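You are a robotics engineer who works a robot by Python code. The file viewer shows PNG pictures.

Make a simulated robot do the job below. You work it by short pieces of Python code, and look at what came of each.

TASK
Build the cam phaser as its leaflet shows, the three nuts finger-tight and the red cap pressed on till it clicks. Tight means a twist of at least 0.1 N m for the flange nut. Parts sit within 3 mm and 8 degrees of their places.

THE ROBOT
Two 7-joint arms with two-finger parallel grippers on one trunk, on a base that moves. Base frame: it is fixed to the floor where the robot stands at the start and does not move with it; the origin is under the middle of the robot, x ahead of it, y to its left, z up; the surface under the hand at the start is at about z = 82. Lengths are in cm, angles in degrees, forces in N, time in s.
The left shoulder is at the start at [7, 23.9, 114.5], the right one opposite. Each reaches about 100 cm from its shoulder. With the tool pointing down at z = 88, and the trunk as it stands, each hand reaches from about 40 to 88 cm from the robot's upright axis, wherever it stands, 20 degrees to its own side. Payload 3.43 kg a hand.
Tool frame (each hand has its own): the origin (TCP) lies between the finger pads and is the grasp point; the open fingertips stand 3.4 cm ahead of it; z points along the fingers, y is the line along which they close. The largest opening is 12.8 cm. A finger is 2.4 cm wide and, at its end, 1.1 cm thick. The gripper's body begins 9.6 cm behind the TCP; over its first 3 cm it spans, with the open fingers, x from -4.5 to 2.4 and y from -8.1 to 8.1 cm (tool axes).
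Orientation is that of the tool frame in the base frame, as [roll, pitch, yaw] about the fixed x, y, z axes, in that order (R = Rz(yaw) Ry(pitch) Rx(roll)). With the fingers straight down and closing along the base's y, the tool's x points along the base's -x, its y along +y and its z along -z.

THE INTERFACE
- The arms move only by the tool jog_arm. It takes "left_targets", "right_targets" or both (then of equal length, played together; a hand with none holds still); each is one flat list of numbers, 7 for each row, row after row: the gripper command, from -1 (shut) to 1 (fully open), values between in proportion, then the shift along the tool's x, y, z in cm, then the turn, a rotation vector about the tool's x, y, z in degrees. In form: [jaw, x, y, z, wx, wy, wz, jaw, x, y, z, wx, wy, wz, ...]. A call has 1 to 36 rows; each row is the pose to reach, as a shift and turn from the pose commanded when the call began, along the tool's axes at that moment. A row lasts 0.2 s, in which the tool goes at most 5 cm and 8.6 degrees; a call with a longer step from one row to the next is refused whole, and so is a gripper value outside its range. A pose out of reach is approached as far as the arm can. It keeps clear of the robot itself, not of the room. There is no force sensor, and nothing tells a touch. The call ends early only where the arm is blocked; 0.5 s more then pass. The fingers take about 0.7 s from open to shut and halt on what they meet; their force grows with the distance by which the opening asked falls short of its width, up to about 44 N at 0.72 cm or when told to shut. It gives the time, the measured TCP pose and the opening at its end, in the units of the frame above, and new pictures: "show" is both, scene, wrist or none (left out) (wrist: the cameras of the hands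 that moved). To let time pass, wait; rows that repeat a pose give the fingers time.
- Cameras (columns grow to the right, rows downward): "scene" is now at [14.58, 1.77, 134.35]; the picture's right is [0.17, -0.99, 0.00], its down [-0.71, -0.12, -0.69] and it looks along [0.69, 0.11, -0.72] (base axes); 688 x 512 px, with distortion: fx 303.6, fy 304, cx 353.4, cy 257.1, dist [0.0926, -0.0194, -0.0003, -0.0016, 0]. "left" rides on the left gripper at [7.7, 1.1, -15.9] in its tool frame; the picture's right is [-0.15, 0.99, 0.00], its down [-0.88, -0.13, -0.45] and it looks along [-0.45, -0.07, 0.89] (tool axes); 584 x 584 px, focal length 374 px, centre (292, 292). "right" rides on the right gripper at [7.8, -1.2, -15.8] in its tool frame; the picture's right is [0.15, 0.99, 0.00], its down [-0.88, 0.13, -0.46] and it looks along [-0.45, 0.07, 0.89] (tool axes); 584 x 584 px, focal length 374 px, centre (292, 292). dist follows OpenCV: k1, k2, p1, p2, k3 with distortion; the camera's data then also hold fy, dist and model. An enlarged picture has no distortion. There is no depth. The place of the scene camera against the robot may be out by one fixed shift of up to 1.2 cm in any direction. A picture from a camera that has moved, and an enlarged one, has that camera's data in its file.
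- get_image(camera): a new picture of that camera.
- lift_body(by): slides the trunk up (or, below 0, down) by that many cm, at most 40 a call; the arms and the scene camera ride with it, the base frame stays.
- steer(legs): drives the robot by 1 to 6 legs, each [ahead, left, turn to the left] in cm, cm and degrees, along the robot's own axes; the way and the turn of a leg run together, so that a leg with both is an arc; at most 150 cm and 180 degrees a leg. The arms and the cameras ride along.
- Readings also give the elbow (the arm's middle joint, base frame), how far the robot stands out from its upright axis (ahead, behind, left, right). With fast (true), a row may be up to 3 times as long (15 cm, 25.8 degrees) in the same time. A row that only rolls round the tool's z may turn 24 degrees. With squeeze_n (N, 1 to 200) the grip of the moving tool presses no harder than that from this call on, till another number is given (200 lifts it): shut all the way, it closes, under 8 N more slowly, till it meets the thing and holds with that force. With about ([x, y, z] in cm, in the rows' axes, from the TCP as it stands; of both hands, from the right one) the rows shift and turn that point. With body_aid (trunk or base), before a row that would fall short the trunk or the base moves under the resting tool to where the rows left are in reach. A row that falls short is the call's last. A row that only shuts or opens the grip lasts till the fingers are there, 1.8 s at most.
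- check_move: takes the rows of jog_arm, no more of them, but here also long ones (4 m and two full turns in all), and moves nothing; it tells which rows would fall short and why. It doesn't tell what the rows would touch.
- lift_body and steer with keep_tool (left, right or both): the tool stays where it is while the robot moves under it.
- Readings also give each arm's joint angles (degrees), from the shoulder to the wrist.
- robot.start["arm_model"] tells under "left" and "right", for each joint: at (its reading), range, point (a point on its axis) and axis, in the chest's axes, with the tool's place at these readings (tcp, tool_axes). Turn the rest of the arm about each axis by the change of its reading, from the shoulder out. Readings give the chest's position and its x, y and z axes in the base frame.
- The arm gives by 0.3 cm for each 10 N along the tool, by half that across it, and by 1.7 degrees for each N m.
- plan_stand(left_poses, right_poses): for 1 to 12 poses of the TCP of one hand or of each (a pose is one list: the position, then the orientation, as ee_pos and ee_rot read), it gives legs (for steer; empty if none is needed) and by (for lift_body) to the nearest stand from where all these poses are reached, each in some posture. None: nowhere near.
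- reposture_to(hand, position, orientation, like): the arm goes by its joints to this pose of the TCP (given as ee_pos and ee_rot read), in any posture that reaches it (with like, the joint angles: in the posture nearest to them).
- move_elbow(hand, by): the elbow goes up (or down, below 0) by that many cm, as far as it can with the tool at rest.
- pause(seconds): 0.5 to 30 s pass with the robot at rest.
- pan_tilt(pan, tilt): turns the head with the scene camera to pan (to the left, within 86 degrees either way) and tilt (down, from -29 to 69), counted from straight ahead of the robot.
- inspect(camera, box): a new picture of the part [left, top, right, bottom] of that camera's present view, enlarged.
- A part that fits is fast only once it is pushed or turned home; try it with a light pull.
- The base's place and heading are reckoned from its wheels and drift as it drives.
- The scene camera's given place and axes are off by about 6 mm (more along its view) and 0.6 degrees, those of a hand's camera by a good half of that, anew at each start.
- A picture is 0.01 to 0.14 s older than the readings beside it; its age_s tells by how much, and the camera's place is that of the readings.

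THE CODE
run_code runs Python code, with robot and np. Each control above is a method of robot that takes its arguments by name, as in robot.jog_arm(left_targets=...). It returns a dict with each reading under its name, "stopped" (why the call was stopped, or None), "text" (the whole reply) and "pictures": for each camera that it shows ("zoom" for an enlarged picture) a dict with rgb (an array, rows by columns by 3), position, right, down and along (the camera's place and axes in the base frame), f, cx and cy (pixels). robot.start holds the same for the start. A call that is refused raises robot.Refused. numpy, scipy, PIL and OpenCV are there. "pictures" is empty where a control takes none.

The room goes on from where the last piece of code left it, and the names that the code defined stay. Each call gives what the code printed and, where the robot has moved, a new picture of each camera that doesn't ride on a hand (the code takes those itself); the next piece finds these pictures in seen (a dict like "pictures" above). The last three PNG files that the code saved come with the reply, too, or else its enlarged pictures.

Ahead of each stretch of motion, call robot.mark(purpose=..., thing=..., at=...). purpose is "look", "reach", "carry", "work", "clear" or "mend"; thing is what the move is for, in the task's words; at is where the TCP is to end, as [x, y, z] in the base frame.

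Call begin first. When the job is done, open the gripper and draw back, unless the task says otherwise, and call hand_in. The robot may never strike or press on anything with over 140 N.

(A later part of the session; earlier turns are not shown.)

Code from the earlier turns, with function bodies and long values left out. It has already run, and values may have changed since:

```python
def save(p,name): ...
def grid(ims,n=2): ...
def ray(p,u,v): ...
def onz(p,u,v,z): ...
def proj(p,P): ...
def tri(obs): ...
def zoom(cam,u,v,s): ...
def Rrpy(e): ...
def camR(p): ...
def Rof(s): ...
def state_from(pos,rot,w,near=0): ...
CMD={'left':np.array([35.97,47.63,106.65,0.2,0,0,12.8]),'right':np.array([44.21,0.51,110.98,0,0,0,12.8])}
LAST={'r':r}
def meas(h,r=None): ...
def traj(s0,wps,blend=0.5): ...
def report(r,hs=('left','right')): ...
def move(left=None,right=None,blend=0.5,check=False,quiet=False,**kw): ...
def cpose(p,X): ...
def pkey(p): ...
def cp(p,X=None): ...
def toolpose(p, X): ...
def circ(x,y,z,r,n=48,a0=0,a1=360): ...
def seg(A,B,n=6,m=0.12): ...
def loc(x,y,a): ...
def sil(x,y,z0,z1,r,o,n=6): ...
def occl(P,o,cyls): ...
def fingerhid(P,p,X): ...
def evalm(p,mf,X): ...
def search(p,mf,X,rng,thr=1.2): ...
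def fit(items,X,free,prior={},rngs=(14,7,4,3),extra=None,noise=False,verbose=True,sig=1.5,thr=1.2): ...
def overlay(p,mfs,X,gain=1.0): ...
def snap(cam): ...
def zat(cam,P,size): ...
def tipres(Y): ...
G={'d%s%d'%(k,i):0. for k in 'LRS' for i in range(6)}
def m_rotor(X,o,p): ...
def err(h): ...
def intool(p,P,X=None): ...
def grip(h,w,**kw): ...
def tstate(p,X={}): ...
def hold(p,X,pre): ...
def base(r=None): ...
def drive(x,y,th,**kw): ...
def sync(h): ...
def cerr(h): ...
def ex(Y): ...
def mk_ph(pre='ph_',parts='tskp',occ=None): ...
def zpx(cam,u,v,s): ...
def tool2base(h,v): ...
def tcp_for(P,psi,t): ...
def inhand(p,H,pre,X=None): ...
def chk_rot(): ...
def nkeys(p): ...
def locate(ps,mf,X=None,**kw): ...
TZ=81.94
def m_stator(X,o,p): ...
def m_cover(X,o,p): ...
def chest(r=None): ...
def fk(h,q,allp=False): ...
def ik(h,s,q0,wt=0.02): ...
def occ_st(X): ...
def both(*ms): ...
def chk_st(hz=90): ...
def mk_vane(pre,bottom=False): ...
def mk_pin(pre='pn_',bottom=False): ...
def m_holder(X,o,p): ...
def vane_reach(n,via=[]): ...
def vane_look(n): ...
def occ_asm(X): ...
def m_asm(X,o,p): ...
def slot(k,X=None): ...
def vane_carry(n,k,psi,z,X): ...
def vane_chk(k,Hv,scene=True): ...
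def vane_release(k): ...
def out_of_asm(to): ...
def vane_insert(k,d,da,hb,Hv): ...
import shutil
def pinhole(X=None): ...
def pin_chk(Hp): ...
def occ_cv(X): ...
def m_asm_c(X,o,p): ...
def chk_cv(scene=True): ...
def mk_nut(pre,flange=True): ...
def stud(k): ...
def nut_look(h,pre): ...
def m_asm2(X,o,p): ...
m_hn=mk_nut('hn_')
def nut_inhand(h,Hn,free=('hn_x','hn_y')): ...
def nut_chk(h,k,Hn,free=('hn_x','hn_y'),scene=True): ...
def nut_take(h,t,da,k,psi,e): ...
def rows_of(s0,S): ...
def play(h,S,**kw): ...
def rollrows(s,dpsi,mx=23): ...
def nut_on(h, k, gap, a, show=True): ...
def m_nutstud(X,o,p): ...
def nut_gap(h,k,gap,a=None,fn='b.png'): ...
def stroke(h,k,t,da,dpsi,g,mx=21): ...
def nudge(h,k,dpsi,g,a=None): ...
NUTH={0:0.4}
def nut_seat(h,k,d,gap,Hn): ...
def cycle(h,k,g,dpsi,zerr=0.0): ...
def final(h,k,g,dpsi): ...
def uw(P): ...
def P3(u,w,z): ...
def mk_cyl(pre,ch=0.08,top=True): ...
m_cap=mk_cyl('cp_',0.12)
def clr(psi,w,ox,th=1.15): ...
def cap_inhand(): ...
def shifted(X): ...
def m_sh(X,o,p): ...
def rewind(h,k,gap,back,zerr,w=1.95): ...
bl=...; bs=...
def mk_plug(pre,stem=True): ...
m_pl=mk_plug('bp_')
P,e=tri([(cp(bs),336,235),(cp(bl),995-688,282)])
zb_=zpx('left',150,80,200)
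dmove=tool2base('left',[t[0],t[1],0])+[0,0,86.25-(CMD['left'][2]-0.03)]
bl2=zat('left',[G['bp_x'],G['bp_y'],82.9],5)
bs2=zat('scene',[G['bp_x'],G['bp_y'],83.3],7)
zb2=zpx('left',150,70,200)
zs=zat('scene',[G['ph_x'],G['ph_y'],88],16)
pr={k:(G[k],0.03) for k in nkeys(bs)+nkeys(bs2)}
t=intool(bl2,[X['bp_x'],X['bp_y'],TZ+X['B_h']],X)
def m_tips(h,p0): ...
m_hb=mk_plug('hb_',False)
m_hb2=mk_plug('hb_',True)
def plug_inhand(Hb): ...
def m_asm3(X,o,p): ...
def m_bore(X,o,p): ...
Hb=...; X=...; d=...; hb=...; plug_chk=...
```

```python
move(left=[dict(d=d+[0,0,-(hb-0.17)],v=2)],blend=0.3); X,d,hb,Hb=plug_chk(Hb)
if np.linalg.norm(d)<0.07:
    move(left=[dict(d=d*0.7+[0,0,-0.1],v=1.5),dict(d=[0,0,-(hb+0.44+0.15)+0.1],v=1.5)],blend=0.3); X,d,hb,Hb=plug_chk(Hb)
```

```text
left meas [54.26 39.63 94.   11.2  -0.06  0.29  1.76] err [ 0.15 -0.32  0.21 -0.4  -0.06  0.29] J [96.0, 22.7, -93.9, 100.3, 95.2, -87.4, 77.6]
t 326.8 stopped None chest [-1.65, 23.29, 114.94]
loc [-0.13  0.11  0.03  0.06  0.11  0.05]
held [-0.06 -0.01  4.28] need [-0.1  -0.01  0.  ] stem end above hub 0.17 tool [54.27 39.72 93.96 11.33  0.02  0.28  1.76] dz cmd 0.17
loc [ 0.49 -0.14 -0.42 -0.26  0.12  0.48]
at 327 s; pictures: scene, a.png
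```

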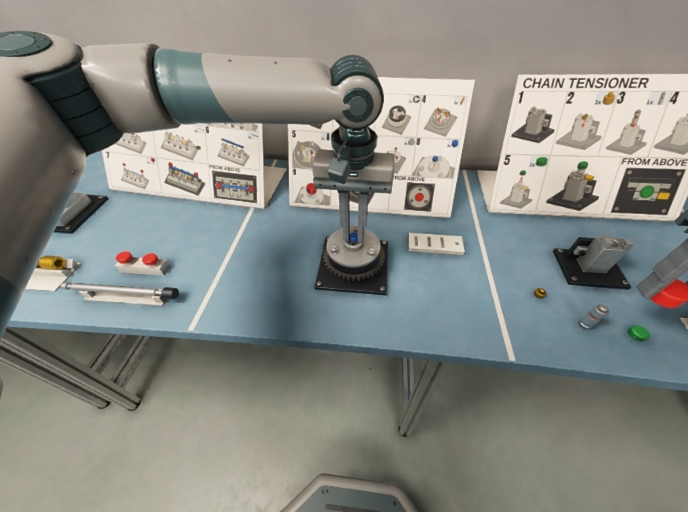

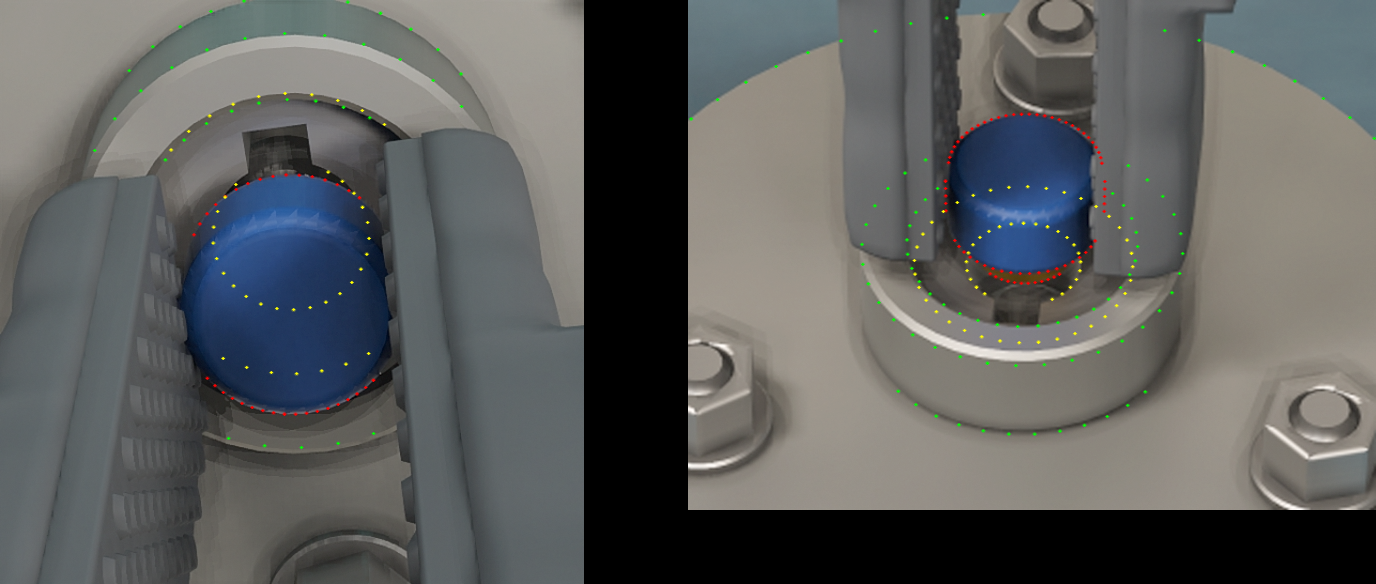

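```python
move(left=[dict(d=d*0.65+[0,0,-0.07],t=0.2)],blend=0.1); X,d,hb,Hb=plug_chk(Hb)
if np.linalg.norm(d)<0.07:
    move(left=[dict(d=d*0.5+[0,0,-0.08],v=1.5),dict(d=[0,0,-(hb+0.44+0.15)+0.08],v=1.5)],blend=0.3); X,d,hb,Hb=plug_chk(Hb)
```

```text
left meas [54.27 39.72 93.89 11.2  -0.06  0.29  1.76] err [ 0.22 -0.22  0.17 -0.4  -0.06  0.29] J [95.9, 22.7, -93.9, 100.5, 95.1, -87.4, 77.9]
t 327.5 stopped None chest [-1.65, 23.29, 114.94]
loc [-0.16 -0.02  0.1   0.03  0.08 -0.09]
held [-0.06 -0.    4.28] need [-0.02  0.02  0.  ] stem end above hub 0.07 tool [54.19 39.69 93.86 11.36  0.01  0.34  1.76] dz cmd 0.13
loc [ 0.45 -0.15 -0.43 -0.27  0.1   0.48]
left meas [54.18 39.68 93.33 11.2   0.1   0.02  1.76] err [ 0.14 -0.27  0.26 -0.4   0.1   0.02] J [95.5, 22.8, -94.1, 100.7, 94.5, -87.1, 78.0]
t 328.4 stopped None chest [-1.69, 23.29, 114.95]
loc [-0.2   0.01  0.1   0.03  0.11 -0.03]
held [-0.06 -0.01  4.28] need [0.04 0.03 0.  ] stem end above hub -0.42 tool [54.12 39.68 93.37 11.36  0.03  0.14  1.76] dz cmd 0.30
loc [ 0.51 -0.14 -0.45 -0.26  0.12  0.48]
at 328 s; pictures: scene, a.png
```

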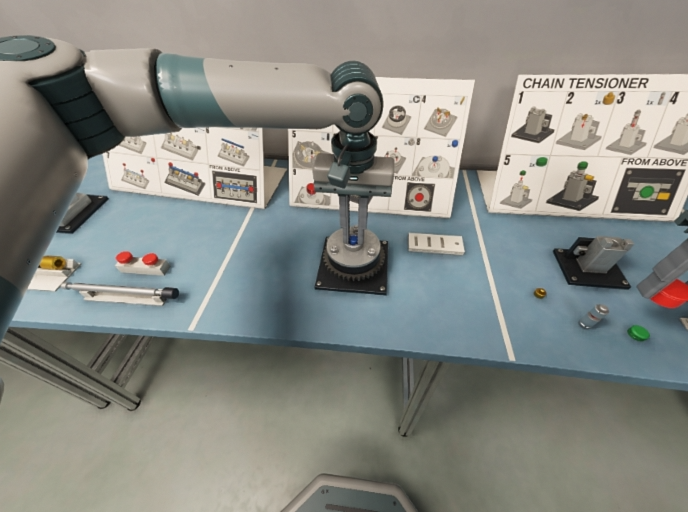

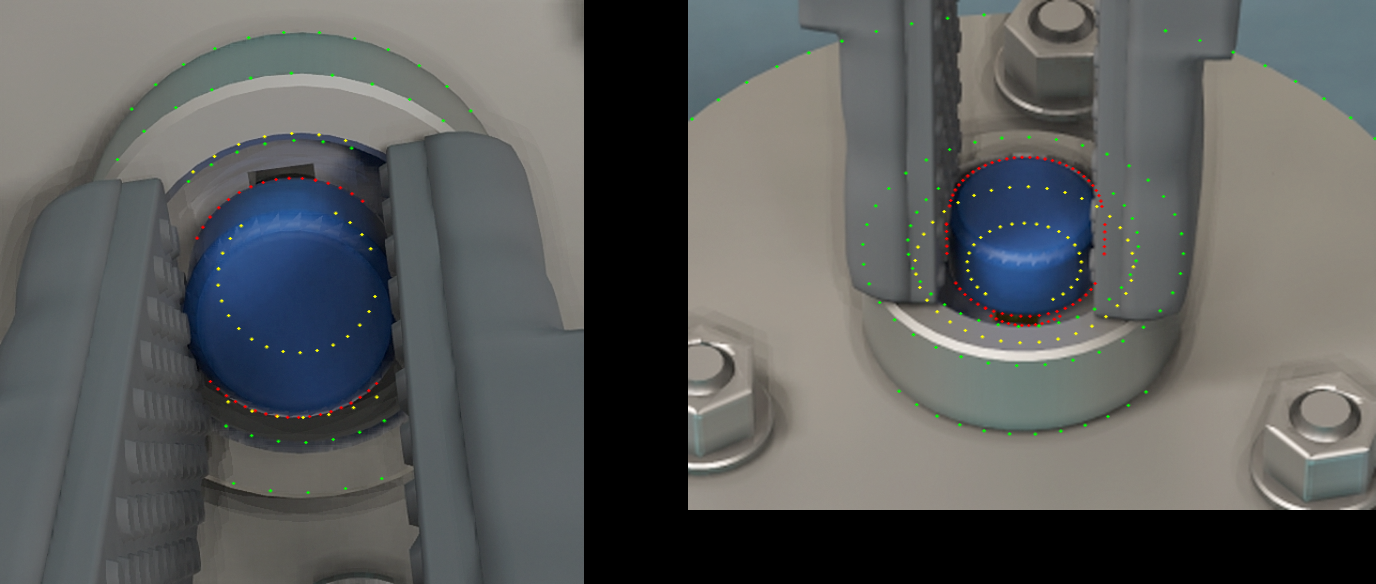

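```python
robot.mark(purpose='clear',thing='blue plug',at=[48,66,101])
grip('left',3.4,squeeze_n=200)
zv=zat('left',[G['ph_x'],G['ph_y'],90],6); za=zat('left',[G['ph_x'],G['ph_y'],87.5],17)
move(left=[dict(z=99,v=14),dict(p=[48,66,101],w=8)])
zs=zat('scene',[G['ph_x'],G['ph_y'],88],16); zs2=zat('scene',[G['ph_x'],G['ph_y'],90],6)
X=dict(G); X.update(hb_x=G['ro_x'],hb_y=G['ro_y'],hb_z=G['ro_z']+G['ro_ht']-G['B_b'],hb_on=1)
X=locate([zs],m_asm3,X,rngs=(20,12,6,4,3)); X=locate([za],m_asm3,X,rngs=(12,6,4,3))
X=fit([(zv,m_hb),(zs2,m_hb)],X,['hb_x','hb_y','hb_z'],rngs=(10,6,3)); print(X['hb_x']-G['ph_x'],X['hb_y']-G['ph_y'],X['hb_z']+G['B_b']-G['ro_z']-G['ro_ht'])
l9=zpx('scene',325,195,75)
save(grid([overlay(zv,m_hb,X,1.3),zs2['rgb'],zs['rgb'],l9['rgb']]),'a.png')
```

```text
left meas [54.18 39.69 93.33 11.2   0.1   0.02  3.36] err [ 0.14 -0.26  0.26 -0.4   0.1   0.02] J [95.5, 22.8, -94.1, 100.7, 94.5, -87.1, 78.0]
t 329.0 stopped None chest [-1.7, 23.29, 114.94]
left meas [ 48.25  65.84 101.42  11.2    0.31  -0.04   7.97] err [ 0.25 -0.16  0.42 -0.4   0.31 -0.04] J [102.8, 53.9, -91.6, 106.4, 99.3, -96.3, 53.1]
t 331.9 stopped None chest [-1.81, 23.55, 114.78]
loc [ 0.47 -0.16 -0.45 -0.25  0.1   0.48]
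loc [-0.2   0.01  0.1   0.03  0.12 -0.02]
hb_x=54.212(0.007) hb_y=39.707(0.003) hb_z=89.030(0.010)
  pts/med px [(58, 0.45), (57, 0.5)]
-0.02796682641717041 0.03150860891123841 -0.05031235037443604
at 332 s; pictures: scene, a.png
```

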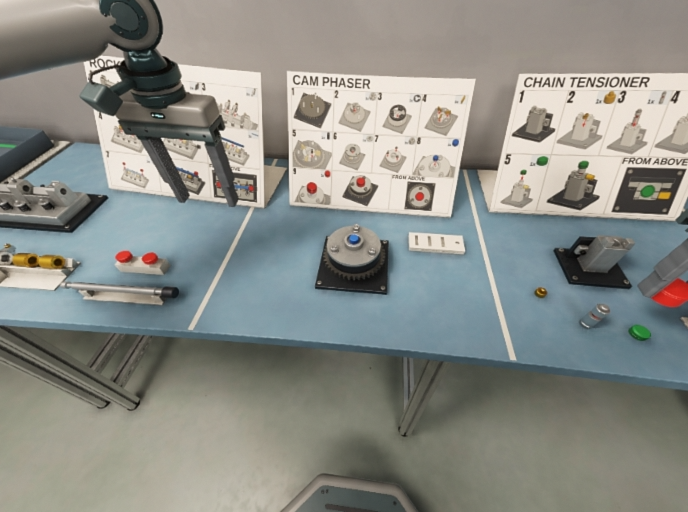

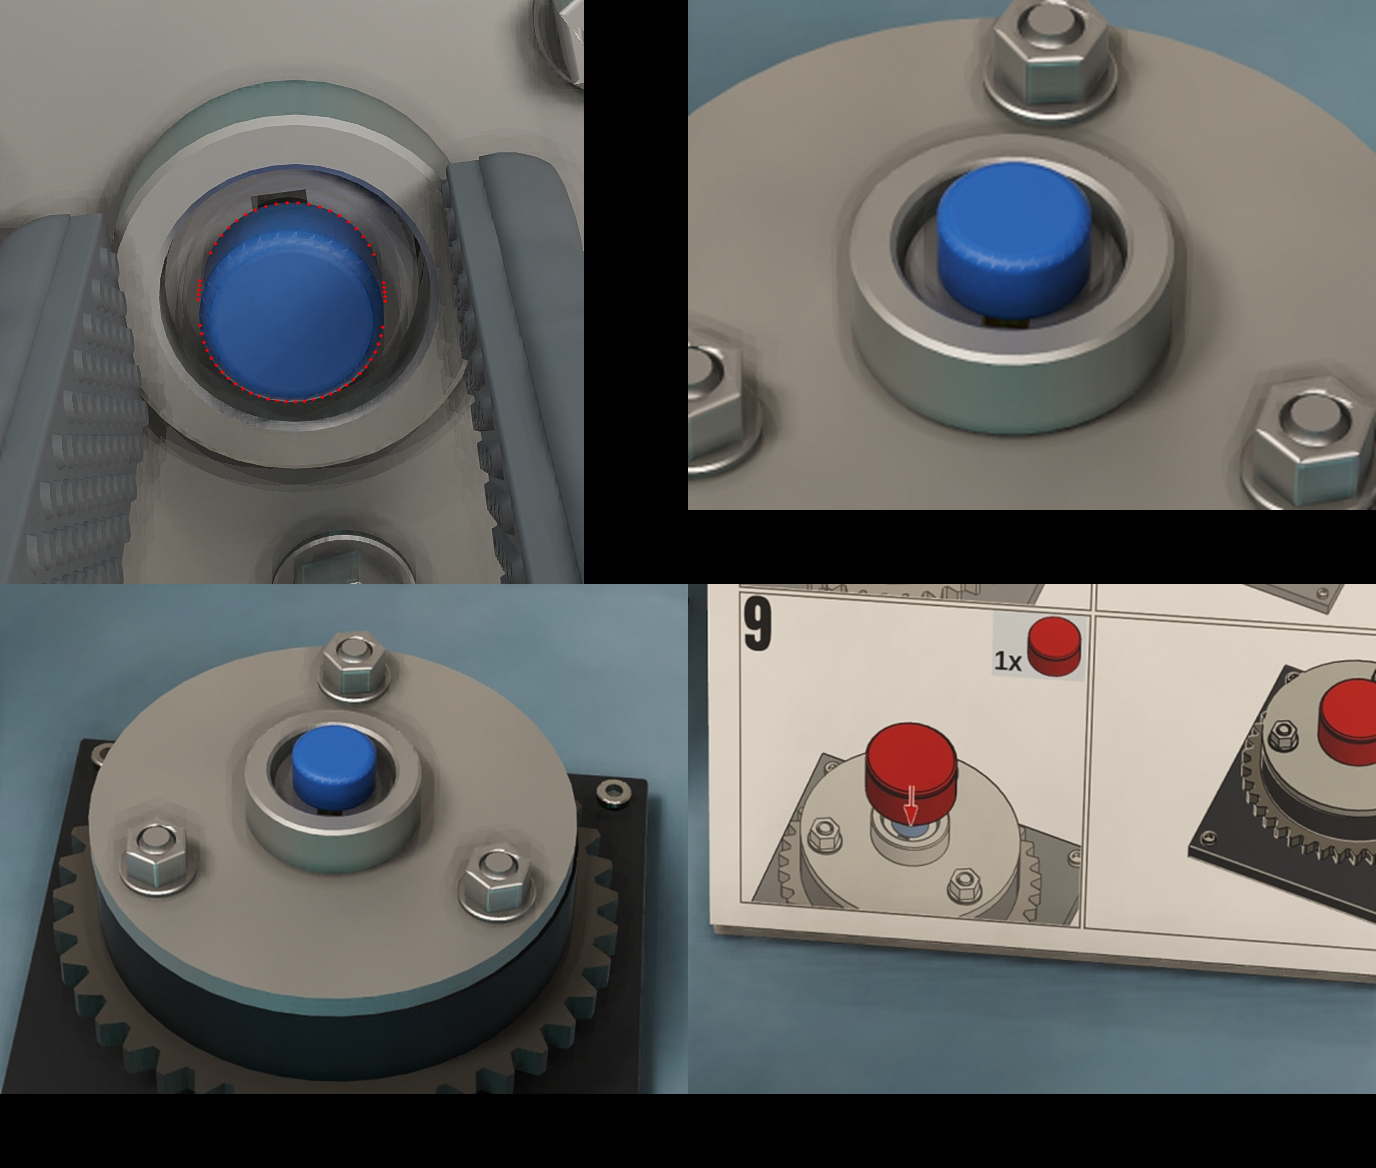

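```python
z,Hc,X=cap_inhand(); Hc['t'][2]=3.95
tp=tcp_for([G['cv_x'],G['cv_y'],90.75],11.6,Hc['t']); robot.mark(purpose='carry',thing='red cap',at=[tp[0],tp[1],92.5])
wp=[dict(p=[55.3,0,97],v=20),dict(p=[tp[0],tp[1],97],psi=11.6,tilt=[0,0],v=22),dict(p=tp,v=6)]
c=move(right=wp+[dict(z=91.5)],check=True)
def m_asm4(X,o,p):
    C,cy=m_asm2(X,o,p); cy.append((X['cp_x'],X['cp_y'],2.4,X['cp_z'],X['cp_z']+2.35)); cy.append((X['ro_x'],X['ro_y'],1.0,89.5,90.5)); return C,cy
def cap_chk(Hc,fitz=False):
    s=tstate(snap('right')); zv=zat('right',s[:3]-[0,0,2.8],8); za=zat('right',[G['ph_x'],G['ph_y'],87.5],17)
    X=fit([(zv,m_cap)],inhand(zv,Hc,'cp_'),['cp_x','cp_y'],rngs=(15,8,5,3),verbose=False); Hc=hold(zv,X,'cp_')
    X=locate([za],m_asm4,X,rngs=(12,6,4,3)); X=inhand(zv,Hc,'cp_',X); ts=tstate(zv,X)
    zs=zat('scene',[G['ph_x'],G['ph_y'],88],16); zs2=zat('scene',[G['ph_x'],G['ph_y'],X['cp_z']+.8],8); X=locate([zs],m_asm4,X,rngs=(20,12,6,4,3))
    zs2['mask']=lambda uv:abs(uv[:,0]-proj(cp(zs2,X),[X['cp_x'],X['cp_y'],X['cp_z']+1])[0])<140
    Y=fit([(zv,m_cap),(zs2,m_cap)],X,['cp_x','cp_y','cp_z'],rngs=(12,8,4,3),verbose=False)
    top=G['cv_z']+G['cv_h']; d=np.array([G['cv_x']-Y['cp_x'],G['cv_y']-Y['cp_y'],0])
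    print('held',Hc['t'],'two-view held',hold(zv,Y,'cp_')['t'],'need',d,'rim above cover %.2f (%.2f)'%(Y['cp_z']-top,X['cp_z']-top),'tool',ts,'dz cmd %.2f'%(ts[2]-CMD['right'][2]))
    save(grid([overlay(za,[m_cap,m_asm4],Y,1.2),overlay(zs2,[m_cap,m_asm4],Y,1.2)]),'a.png'); return Y,d,Y['cp_z']-top,hold(zv,Y,'cp_')
if 'every' in c['text']:
    move(right=wp); X,d,hc,Hc=cap_chk(Hc)
```

```text
cap [0.01 0.02 3.95]
18 rows: every row is in reach
right meas [54.31 39.56 94.55 11.5  -0.12  0.08  4.49] err [ 0.06 -0.17 -0.15 -0.1  -0.12  0.08] J [89.6, 9.2, -84.1, 90.6, -90.5, 95.9, -99.2]
t 336.2 stopped None chest [-1.67, 23.82, 115.03]
loc [-0.07 -0.08 -0.08 -0.04  0.08  0.07]
loc [ 0.46 -0.12 -0.42 -0.27  0.11  0.48]
held [0.01 0.01 3.95] two-view held [0.05 0.   3.81] need [0.01 0.09 0.  ] rim above cover 2.23 (2.10) tool [54.27 39.66 94.57 11.49 -0.   -0.02  4.49] dz cmd -0.13
at 336 s; pictures: scene, a.png
```

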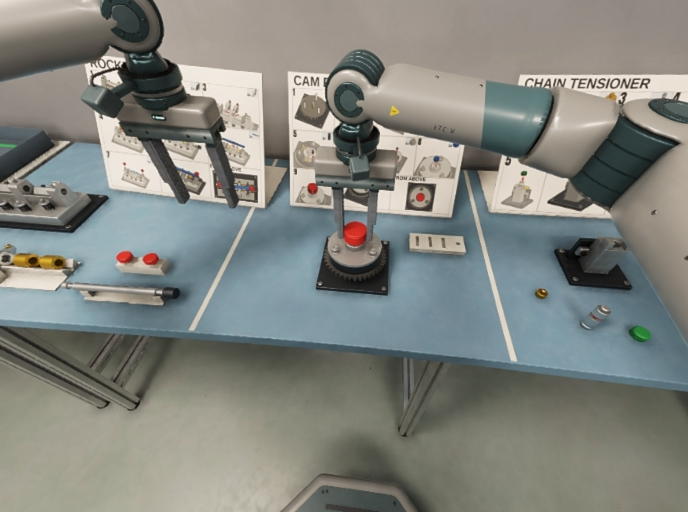

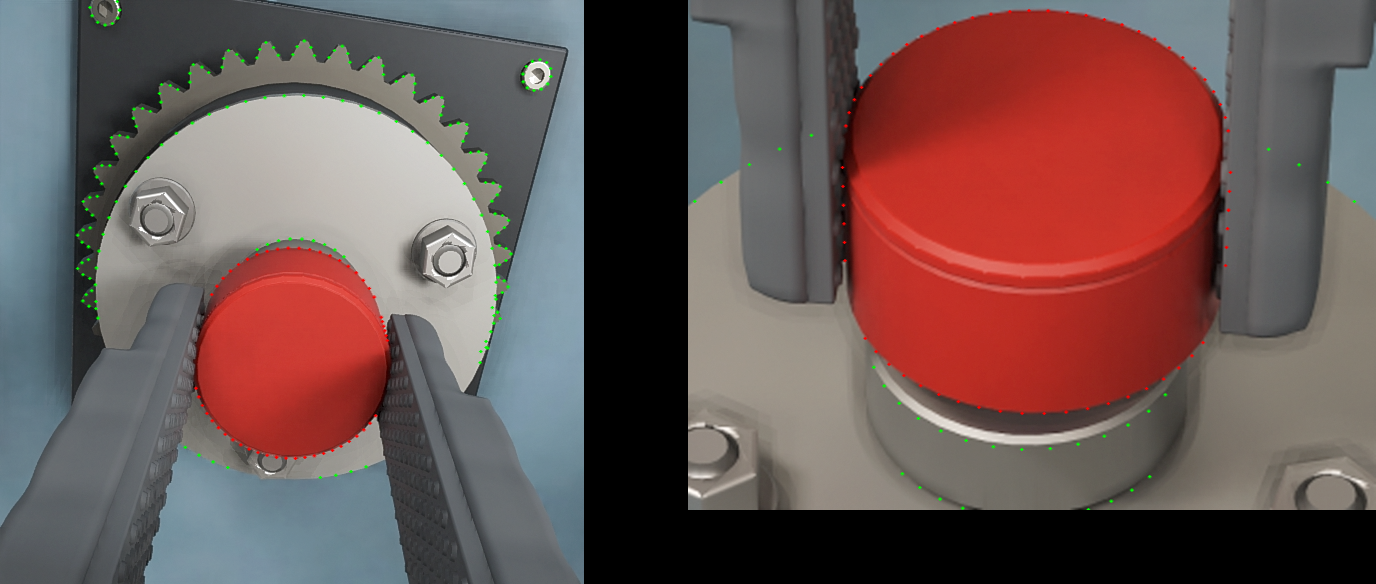

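```python
move(right=[dict(d=d*0.85+[0,0,-(hc-1.5)],v=2)],blend=0.3); X,d,hc,Hc=cap_chk(Hc)
if np.linalg.norm(d)<0.08:
    move(right=[dict(d=d*0.7+[0,0,-0.12],v=1.5),dict(d=[0,0,-(hc-0.35)+0.12],v=1.8)],blend=0.3); X,d,hc,Hc=cap_chk(Hc)
```

```text
right meas [54.31 39.46 93.83 11.4  -0.12  0.08  4.49] err [ 0.05 -0.34 -0.14 -0.2  -0.12  0.08] J [89.1, 9.3, -84.4, 90.8, -90.9, 95.5, -99.1]
t 337.5 stopped None chest [-1.67, 23.82, 115.03]
loc [-0.19 -0.09  0.04 -0.04  0.12  0.15]
loc [ 0.47 -0.14 -0.39 -0.27  0.13  0.48]
held [0.06 0.   3.81] two-view held [0.05 0.   3.8 ] need [0.06 0.16 0.  ] rim above cover 1.57 (1.55) tool [54.22 39.59 93.89 11.48 -0.03 -0.02  4.49] dz cmd -0.08
at 337 s; pictures: scene, a.png
```

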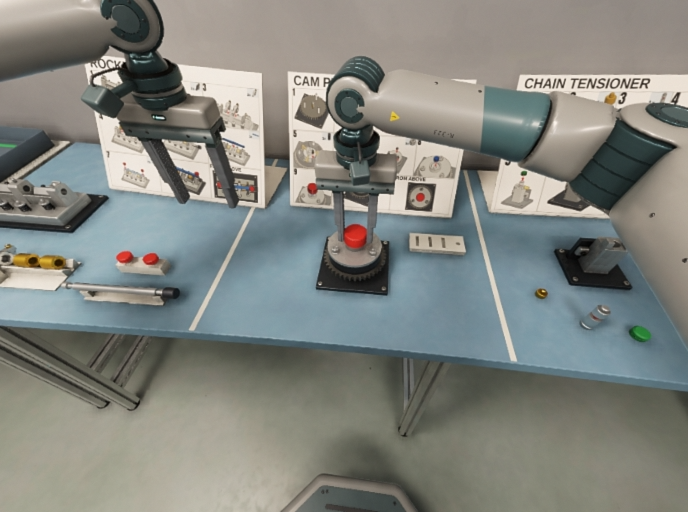

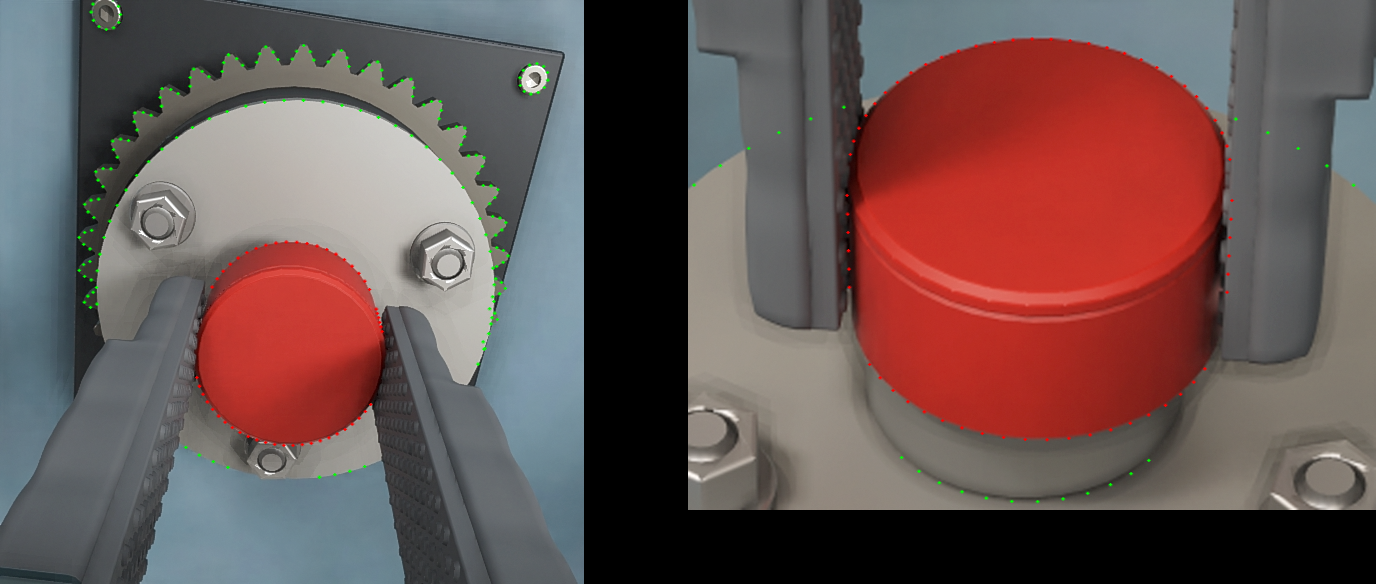

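```python
move(right=[dict(d=d*0.8+[0,0,-0.1],t=0.25)],blend=0.1); X,d,hc,Hc=cap_chk(Hc)
if np.linalg.norm(d)<0.08:
    move(right=[dict(d=d*0.6+[0,0,-0.12],v=1.5),dict(d=[0,0,-(hc-0.35)+0.12],v=1.8)],blend=0.3); X,d,hc,Hc=cap_chk(Hc)
```

```text
right meas [54.26 39.65 93.72 11.4  -0.12  0.08  4.49] err [-0.04 -0.28 -0.15 -0.2  -0.12  0.08] J [89.0, 9.2, -84.5, 90.6, -91.0, 95.4, -99.2]
t 338.1 stopped None chest [-1.67, 23.82, 115.03]
loc [-0.13 -0.04 -0.04 -0.01  0.08  0.1 ]
loc [ 0.48 -0.15 -0.39 -0.26  0.14  0.48]
held [ 0.06 -0.    3.8 ] two-view held [0.05 0.   3.82] need [0.03 0.08 0.  ] rim above cover 1.48 (1.50) tool [54.25 39.67 93.82 11.46 -0.06  0.03  4.49] dz cmd -0.05
at 338 s; pictures: scene, a.png
```

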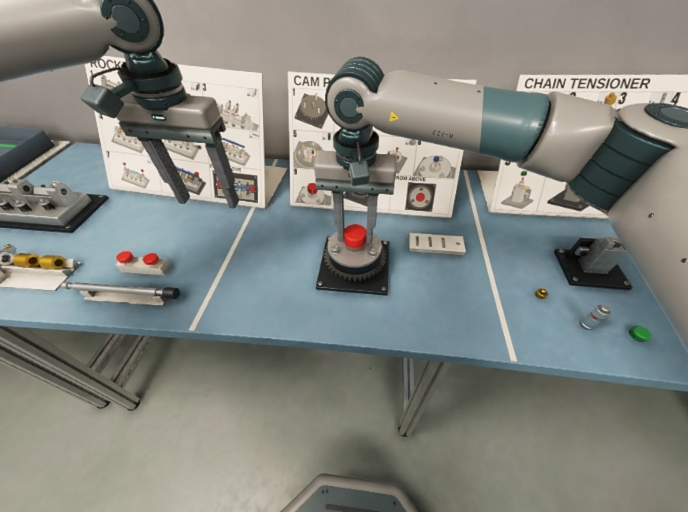

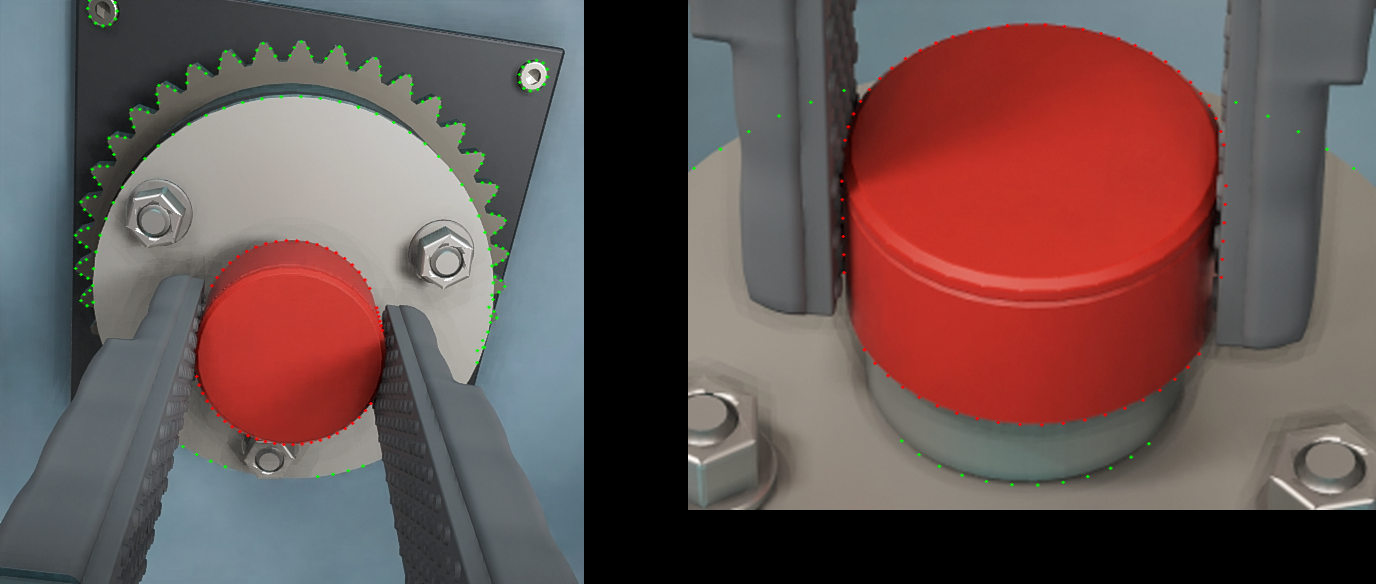

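```python
move(right=[dict(d=d+[0,0,-0.08],t=0.25),dict(d=[0,0,-(hc-0.35)+0.08],v=1.8)],blend=0.2); X,d,hc,Hc=cap_chk(Hc)
```

```text
right meas [54.44 39.7  92.56 11.5  -0.1  -0.02  4.49] err [ 0.11 -0.31 -0.18 -0.1  -0.1  -0.02] J [88.2, 9.1, -85.0, 90.5, -91.9, 94.7, -99.3]
t 339.5 stopped None chest [-1.68, 23.82, 115.02]
loc [-0.07 -0.02  0.03  0.01  0.09  0.06]
loc [ 0.5  -0.15 -0.42 -0.26  0.14  0.48]
held [0.05 0.   3.82] two-view held [0.06 0.   3.79] need [-0.03 -0.04  0.  ] rim above cover 0.37 (0.33) tool [54.31 39.79 92.67 11.5  -0.03 -0.03  4.49] dz cmd -0.07
at 340 s; pictures: scene, a.png
```

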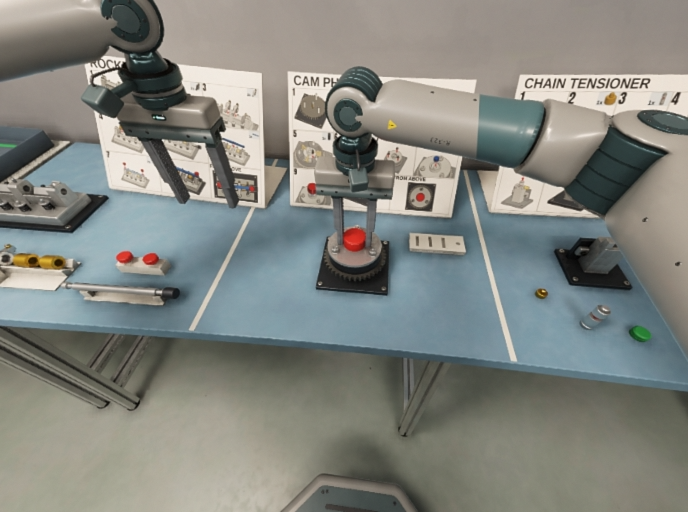

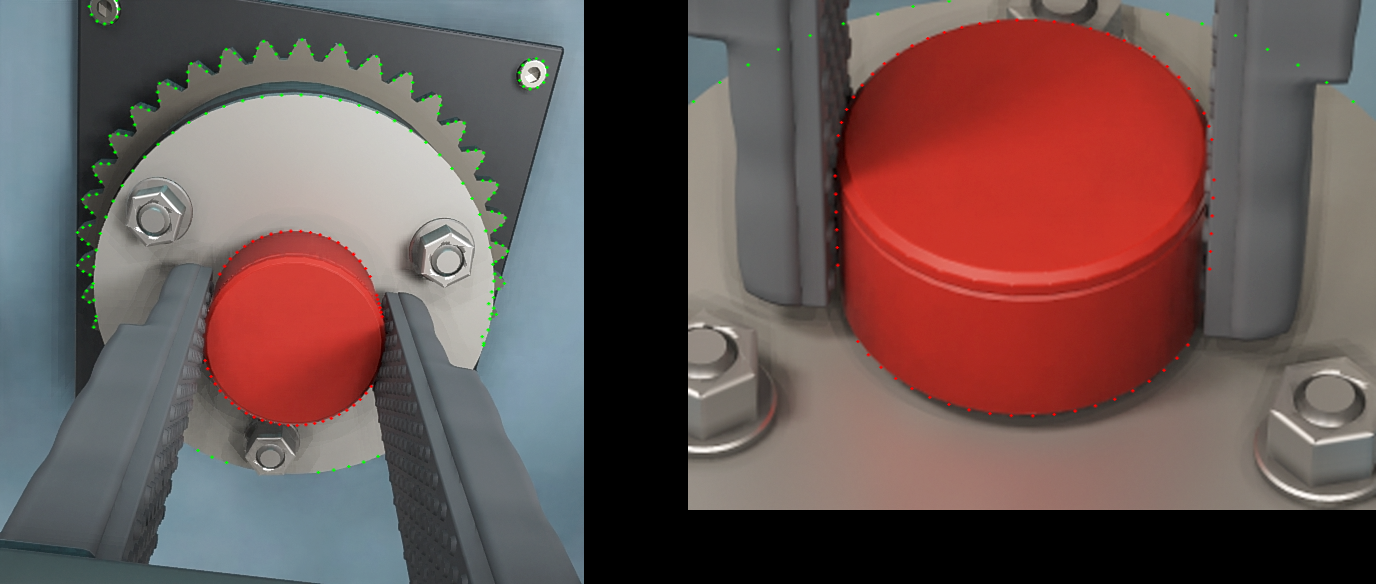

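```python
robot.mark(purpose='work',thing='red cap',at=[G['cv_x'],G['cv_y'],92.32])
move(right=[dict(d=[-0.02,-0.03,-0.95],v=1.2)],blend=0.2); X,d,hc,Hc=cap_chk(Hc)
```

```text
right meas [54.37 39.7  92.35 11.5  -0.12  0.08  4.49] err [ 0.06 -0.28  0.56 -0.1  -0.12  0.08] J [87.9, 9.0, -85.2, 90.2, -92.1, 94.5, -99.6]
t 340.7 stopped None chest [-1.89, 23.9, 114.96]
loc [-0.04  0.07  0.04 -0.01  0.04  0.15]
loc [ 0.48 -0.12 -0.42 -0.28  0.13  0.48]
held [ 0.06 -0.01  3.79] two-view held [ 0.04 -0.    3.83] need [-0.03 -0.01  0.  ] rim above cover 0.05 (0.09) tool [54.32 39.75 92.4  11.51  0.07  0.12  4.49] dz cmd 0.61
at 341 s; pictures: scene, a.png
```

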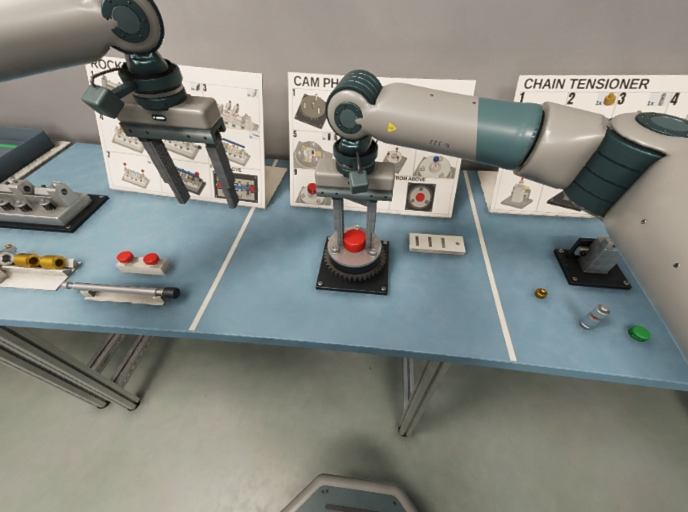

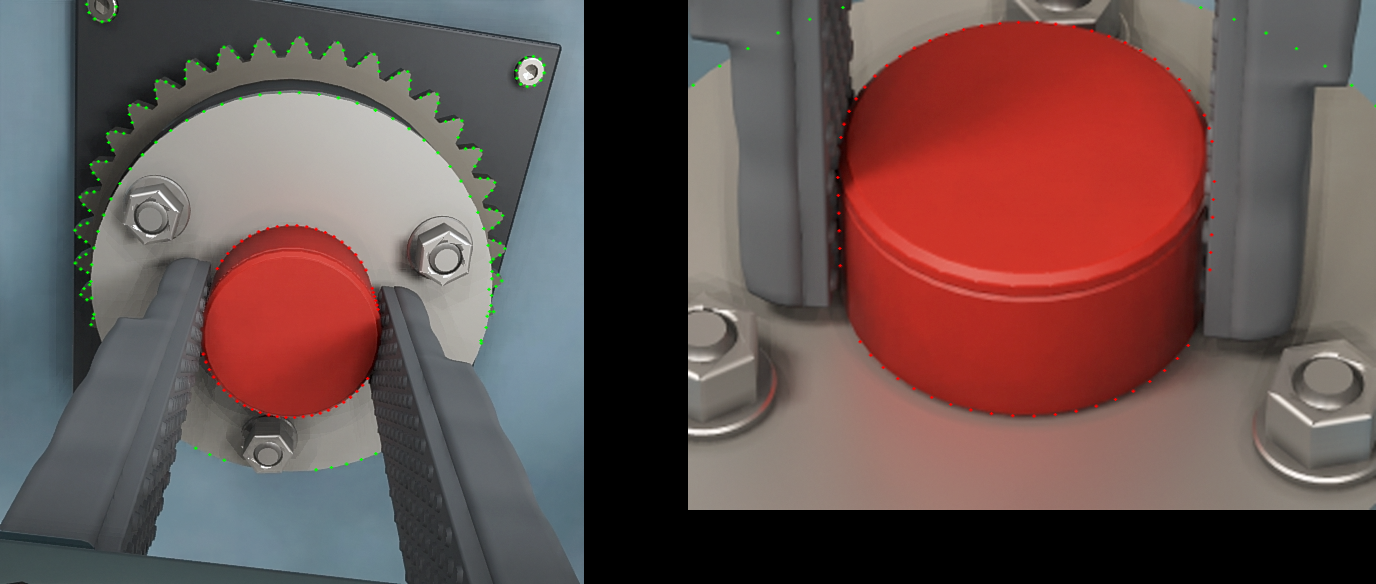

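```python
move(right=[dict(d=[0,0,-0.4],v=1.2)],blend=0.2); X,d,hc1,Hc=cap_chk(Hc); shutil.copy('a.png','b.png')
zfree=X['cp_z']+Hc['t'][2]+0.07   # command at which the arm is slack
move(right=[dict(z=zfree+0.22,v=1.8)],blend=0.3); X,d,hc2,Hc=cap_chk(Hc); print(hc1,hc2)
```

```text
right meas [54.37 39.7  92.35 11.5  -0.12  0.08  4.49] err [ 0.06 -0.28  0.96 -0.1  -0.12  0.08] J [87.8, 9.0, -85.2, 90.0, -92.1, 94.5, -99.7]
t 341.6 stopped None chest [-1.83, 23.75, 114.97]
loc [-0.05  0.07  0.04 -0.    0.04  0.15]
loc [ 0.5  -0.16 -0.41 -0.26  0.14  0.49]
held [ 0.05 -0.    3.83] two-view held [ 0.05 -0.    3.83] need [-0.03 -0.01  0.  ] rim above cover 0.05 (0.04) tool [54.31 39.75 92.4  11.52  0.07  0.07  4.49] dz cmd 1.01
right meas [54.37 39.7  92.35 11.5  -0.12  0.08  4.49] err [ 0.06 -0.28 -0.34 -0.1  -0.12  0.08] J [88.0, 9.1, -85.1, 90.5, -92.0, 94.6, -99.4]
t 342.9 stopped None chest [-1.63, 23.81, 114.98]
loc [-0.05  0.07  0.03 -0.    0.04  0.14]
loc [ 0.45 -0.14 -0.4  -0.27  0.12  0.47]
held [ 0.05 -0.    3.83] two-view held [0.04 0.   3.84] need [-0.04 -0.01  0.  ] rim above cover 0.04 (0.05) tool [54.32 39.75 92.4  11.51  0.04  0.17  4.49] dz cmd -0.29
0.04705470624550401 0.04349318434670124
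at 343 s; pictures: scene, b.png, a.png
```

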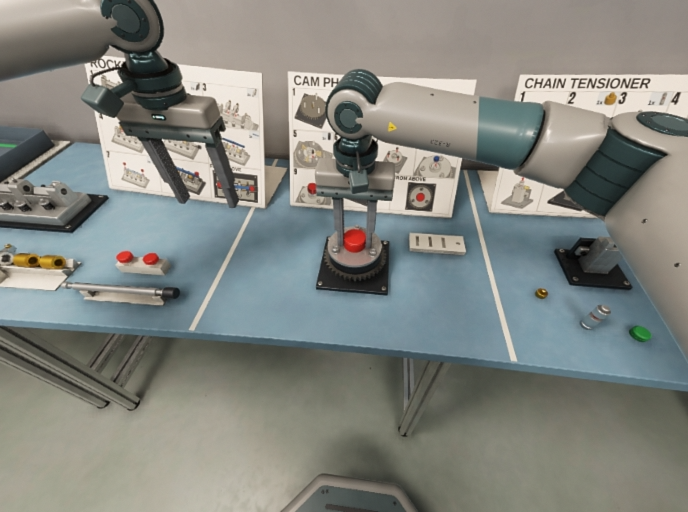

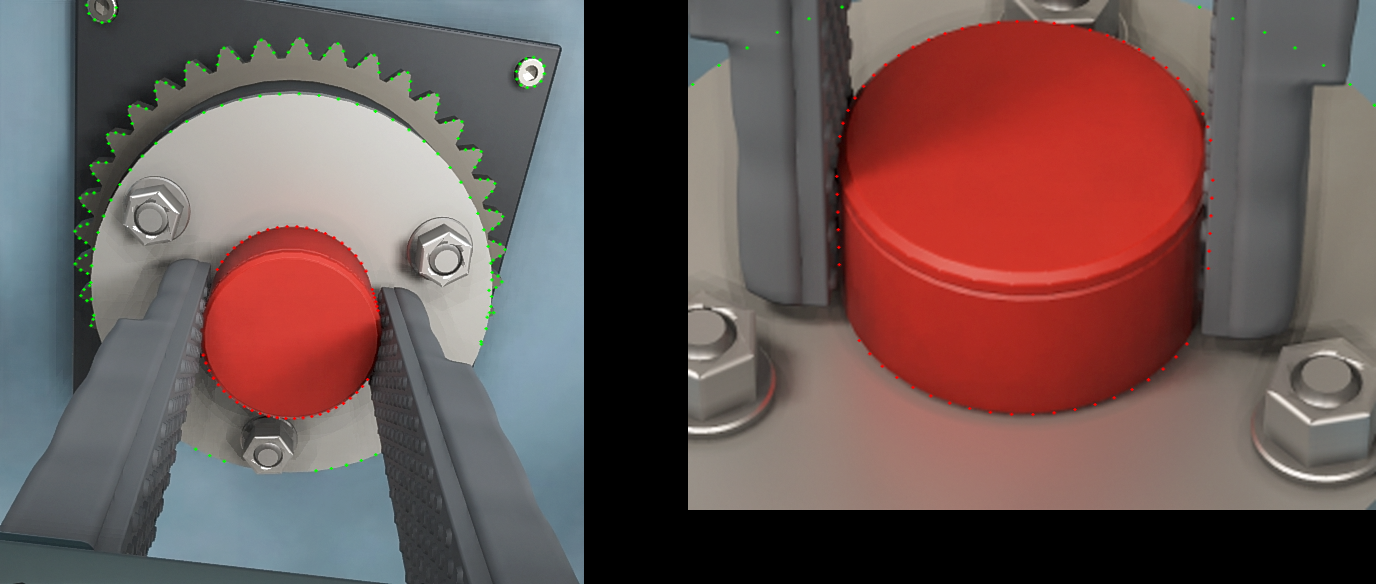

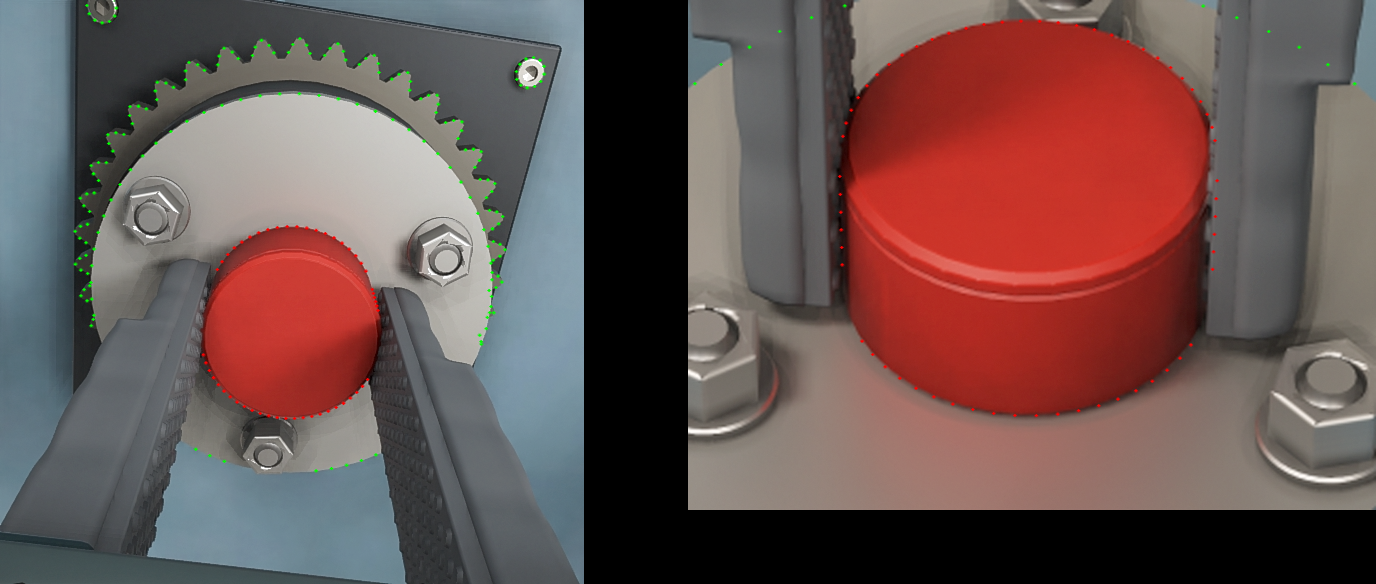

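```python
move(right=[dict(d=[0,0,0.14],t=0.25)],blend=0.1); X,d,hc3,Hc=cap_chk(Hc); print(hc3)
```

```text
right meas [54.38 39.7  92.35 11.5  -0.14  0.18  4.49] err [ 0.07 -0.28 -0.48 -0.1  -0.14  0.18] J [88.0, 9.2, -85.1, 90.6, -92.0, 94.6, -99.3]
t 343.4 stopped None chest [-1.59, 23.83, 114.99]
loc [-0.04  0.07  0.03 -0.01  0.04  0.14]
loc [ 0.47 -0.14 -0.4  -0.27  0.13  0.49]
held [0.05 0.   3.84] two-view held [0.05 0.   3.83] need [-0.03 -0.01  0.  ] rim above cover 0.05 (0.04) tool [54.32 39.75 92.4  11.51  0.05  0.17  4.49] dz cmd -0.43
0.05330640064717329
at 343 s; pictures: scene, a.png
```

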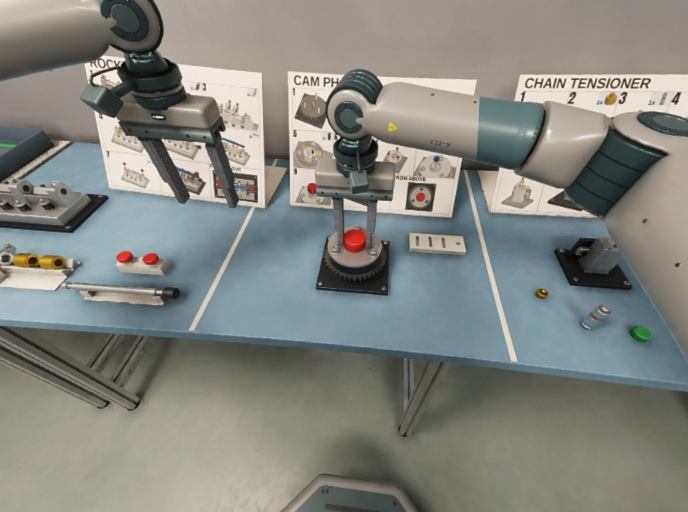

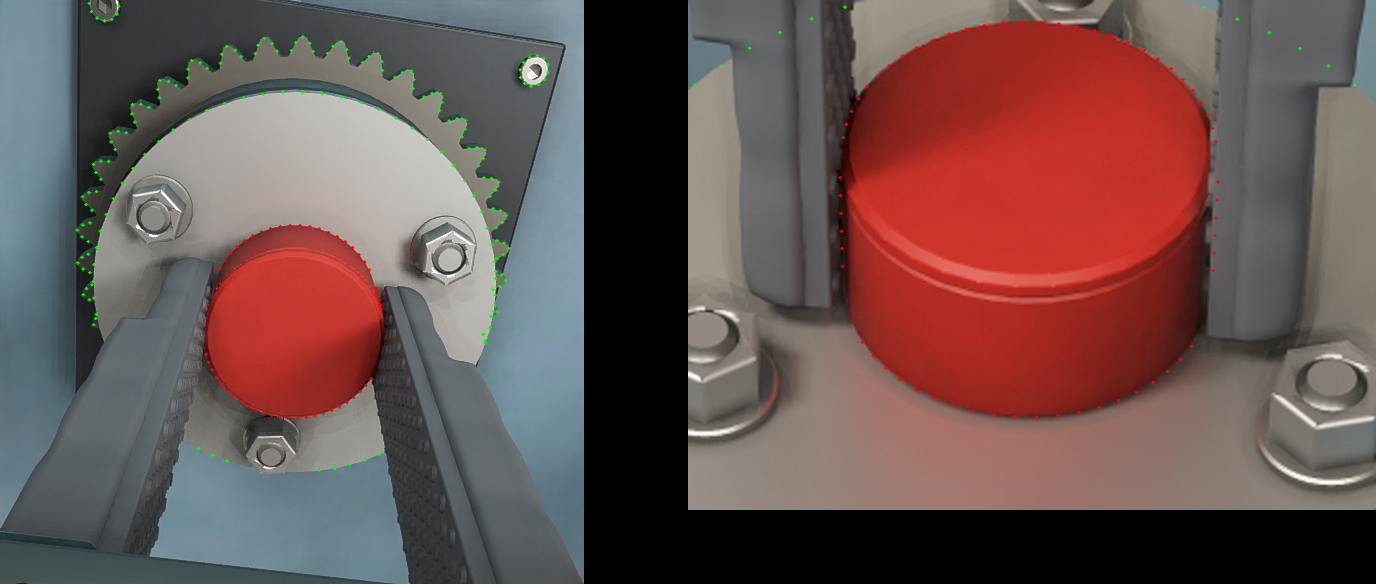

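```python
robot.mark(purpose='clear',thing='red cap',at=[49,14,104])
s=CMD['right'].copy(); s[2]-=0.3; S=[s.copy()]; s[6]=5.4; S+=[s.copy(),s.copy()]; play('right',S)
move(right=[dict(z=99.5,v=14),dict(p=[49,14,104],w=12.8)],left=[dict(t=0.6),dict(w=12.8,t=1.0)])
zs=zat('scene',[G['ph_x'],G['ph_y'],87],20); X=dict(G); X.update(cp_x=G['cv_x'],cp_y=G['cv_y'],cp_z=G['cv_z']+G['cv_h']+.04)
X=locate([zs],m_asm4,X,rngs=(20,12,6,4,3)); zs2=zat('scene',[G['ph_x'],G['ph_y'],89],13)
Y=fit([(zs2,m_cap)],X,['cp_z'],rngs=(8,4,3)); print('cap rim above cover',Y['cp_z']-G['cv_z']-G['cv_h'])
for k in range(3):
    s=stud(k); Y=dict(X); Y.update(hn_x=s[0],hn_y=s[1],hn_z=G['cv_z']+G['cv_h']-.085,hn_a=NUTH[k]-(0.9 if k<2 else 0)); z=zat('scene',s,6)
    Y=fit([(z,m_hn)],Y,['hn_a','hn_z'],rngs=(5,3),verbose=False); print(k,'heading',round(Y['hn_a']%60,1),'was',NUTH[k],'gap',round(Y['hn_z']+.085-G['cv_z']-G['cv_h'],2))
save(grid([zs['rgb'],zpx('scene',385,190,100)['rgb'],zs2['rgb'],snap('right')['rgb']]),'a.png')
```

```text
left meas [ 48.07  65.67 101.37  11.1    0.06   0.22  12.66] err [ 0.07 -0.33  0.37 -0.5   0.06  0.22] J [102.7, 53.9, -91.3, 106.4, 99.6, -96.4, 53.3]
right meas [ 49.16  13.73 103.88  11.7    0.09   0.53  12.71] err [ 0.16 -0.27 -0.12  0.1   0.09  0.53] J [97.3, 43.4, -77.0, 122.1, -75.5, 102.1, -100.0]
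t 347.8 stopped None chest [-1.65, 23.71, 114.74]
loc [ 0.46 -0.13 -0.41 -0.28  0.12  0.47]
cp_z=88.728(0.008)
  pts/med px [(62, 0.5)]
cap rim above cover 0.20791412207256033
0 heading 59.7 was 0.4 gap -0.0
1 heading 51.3 was 52.3 gap -0.01
2 heading 16.0 was 17.3 gap 0.0
at 348 s; pictures: scene, a.png
```

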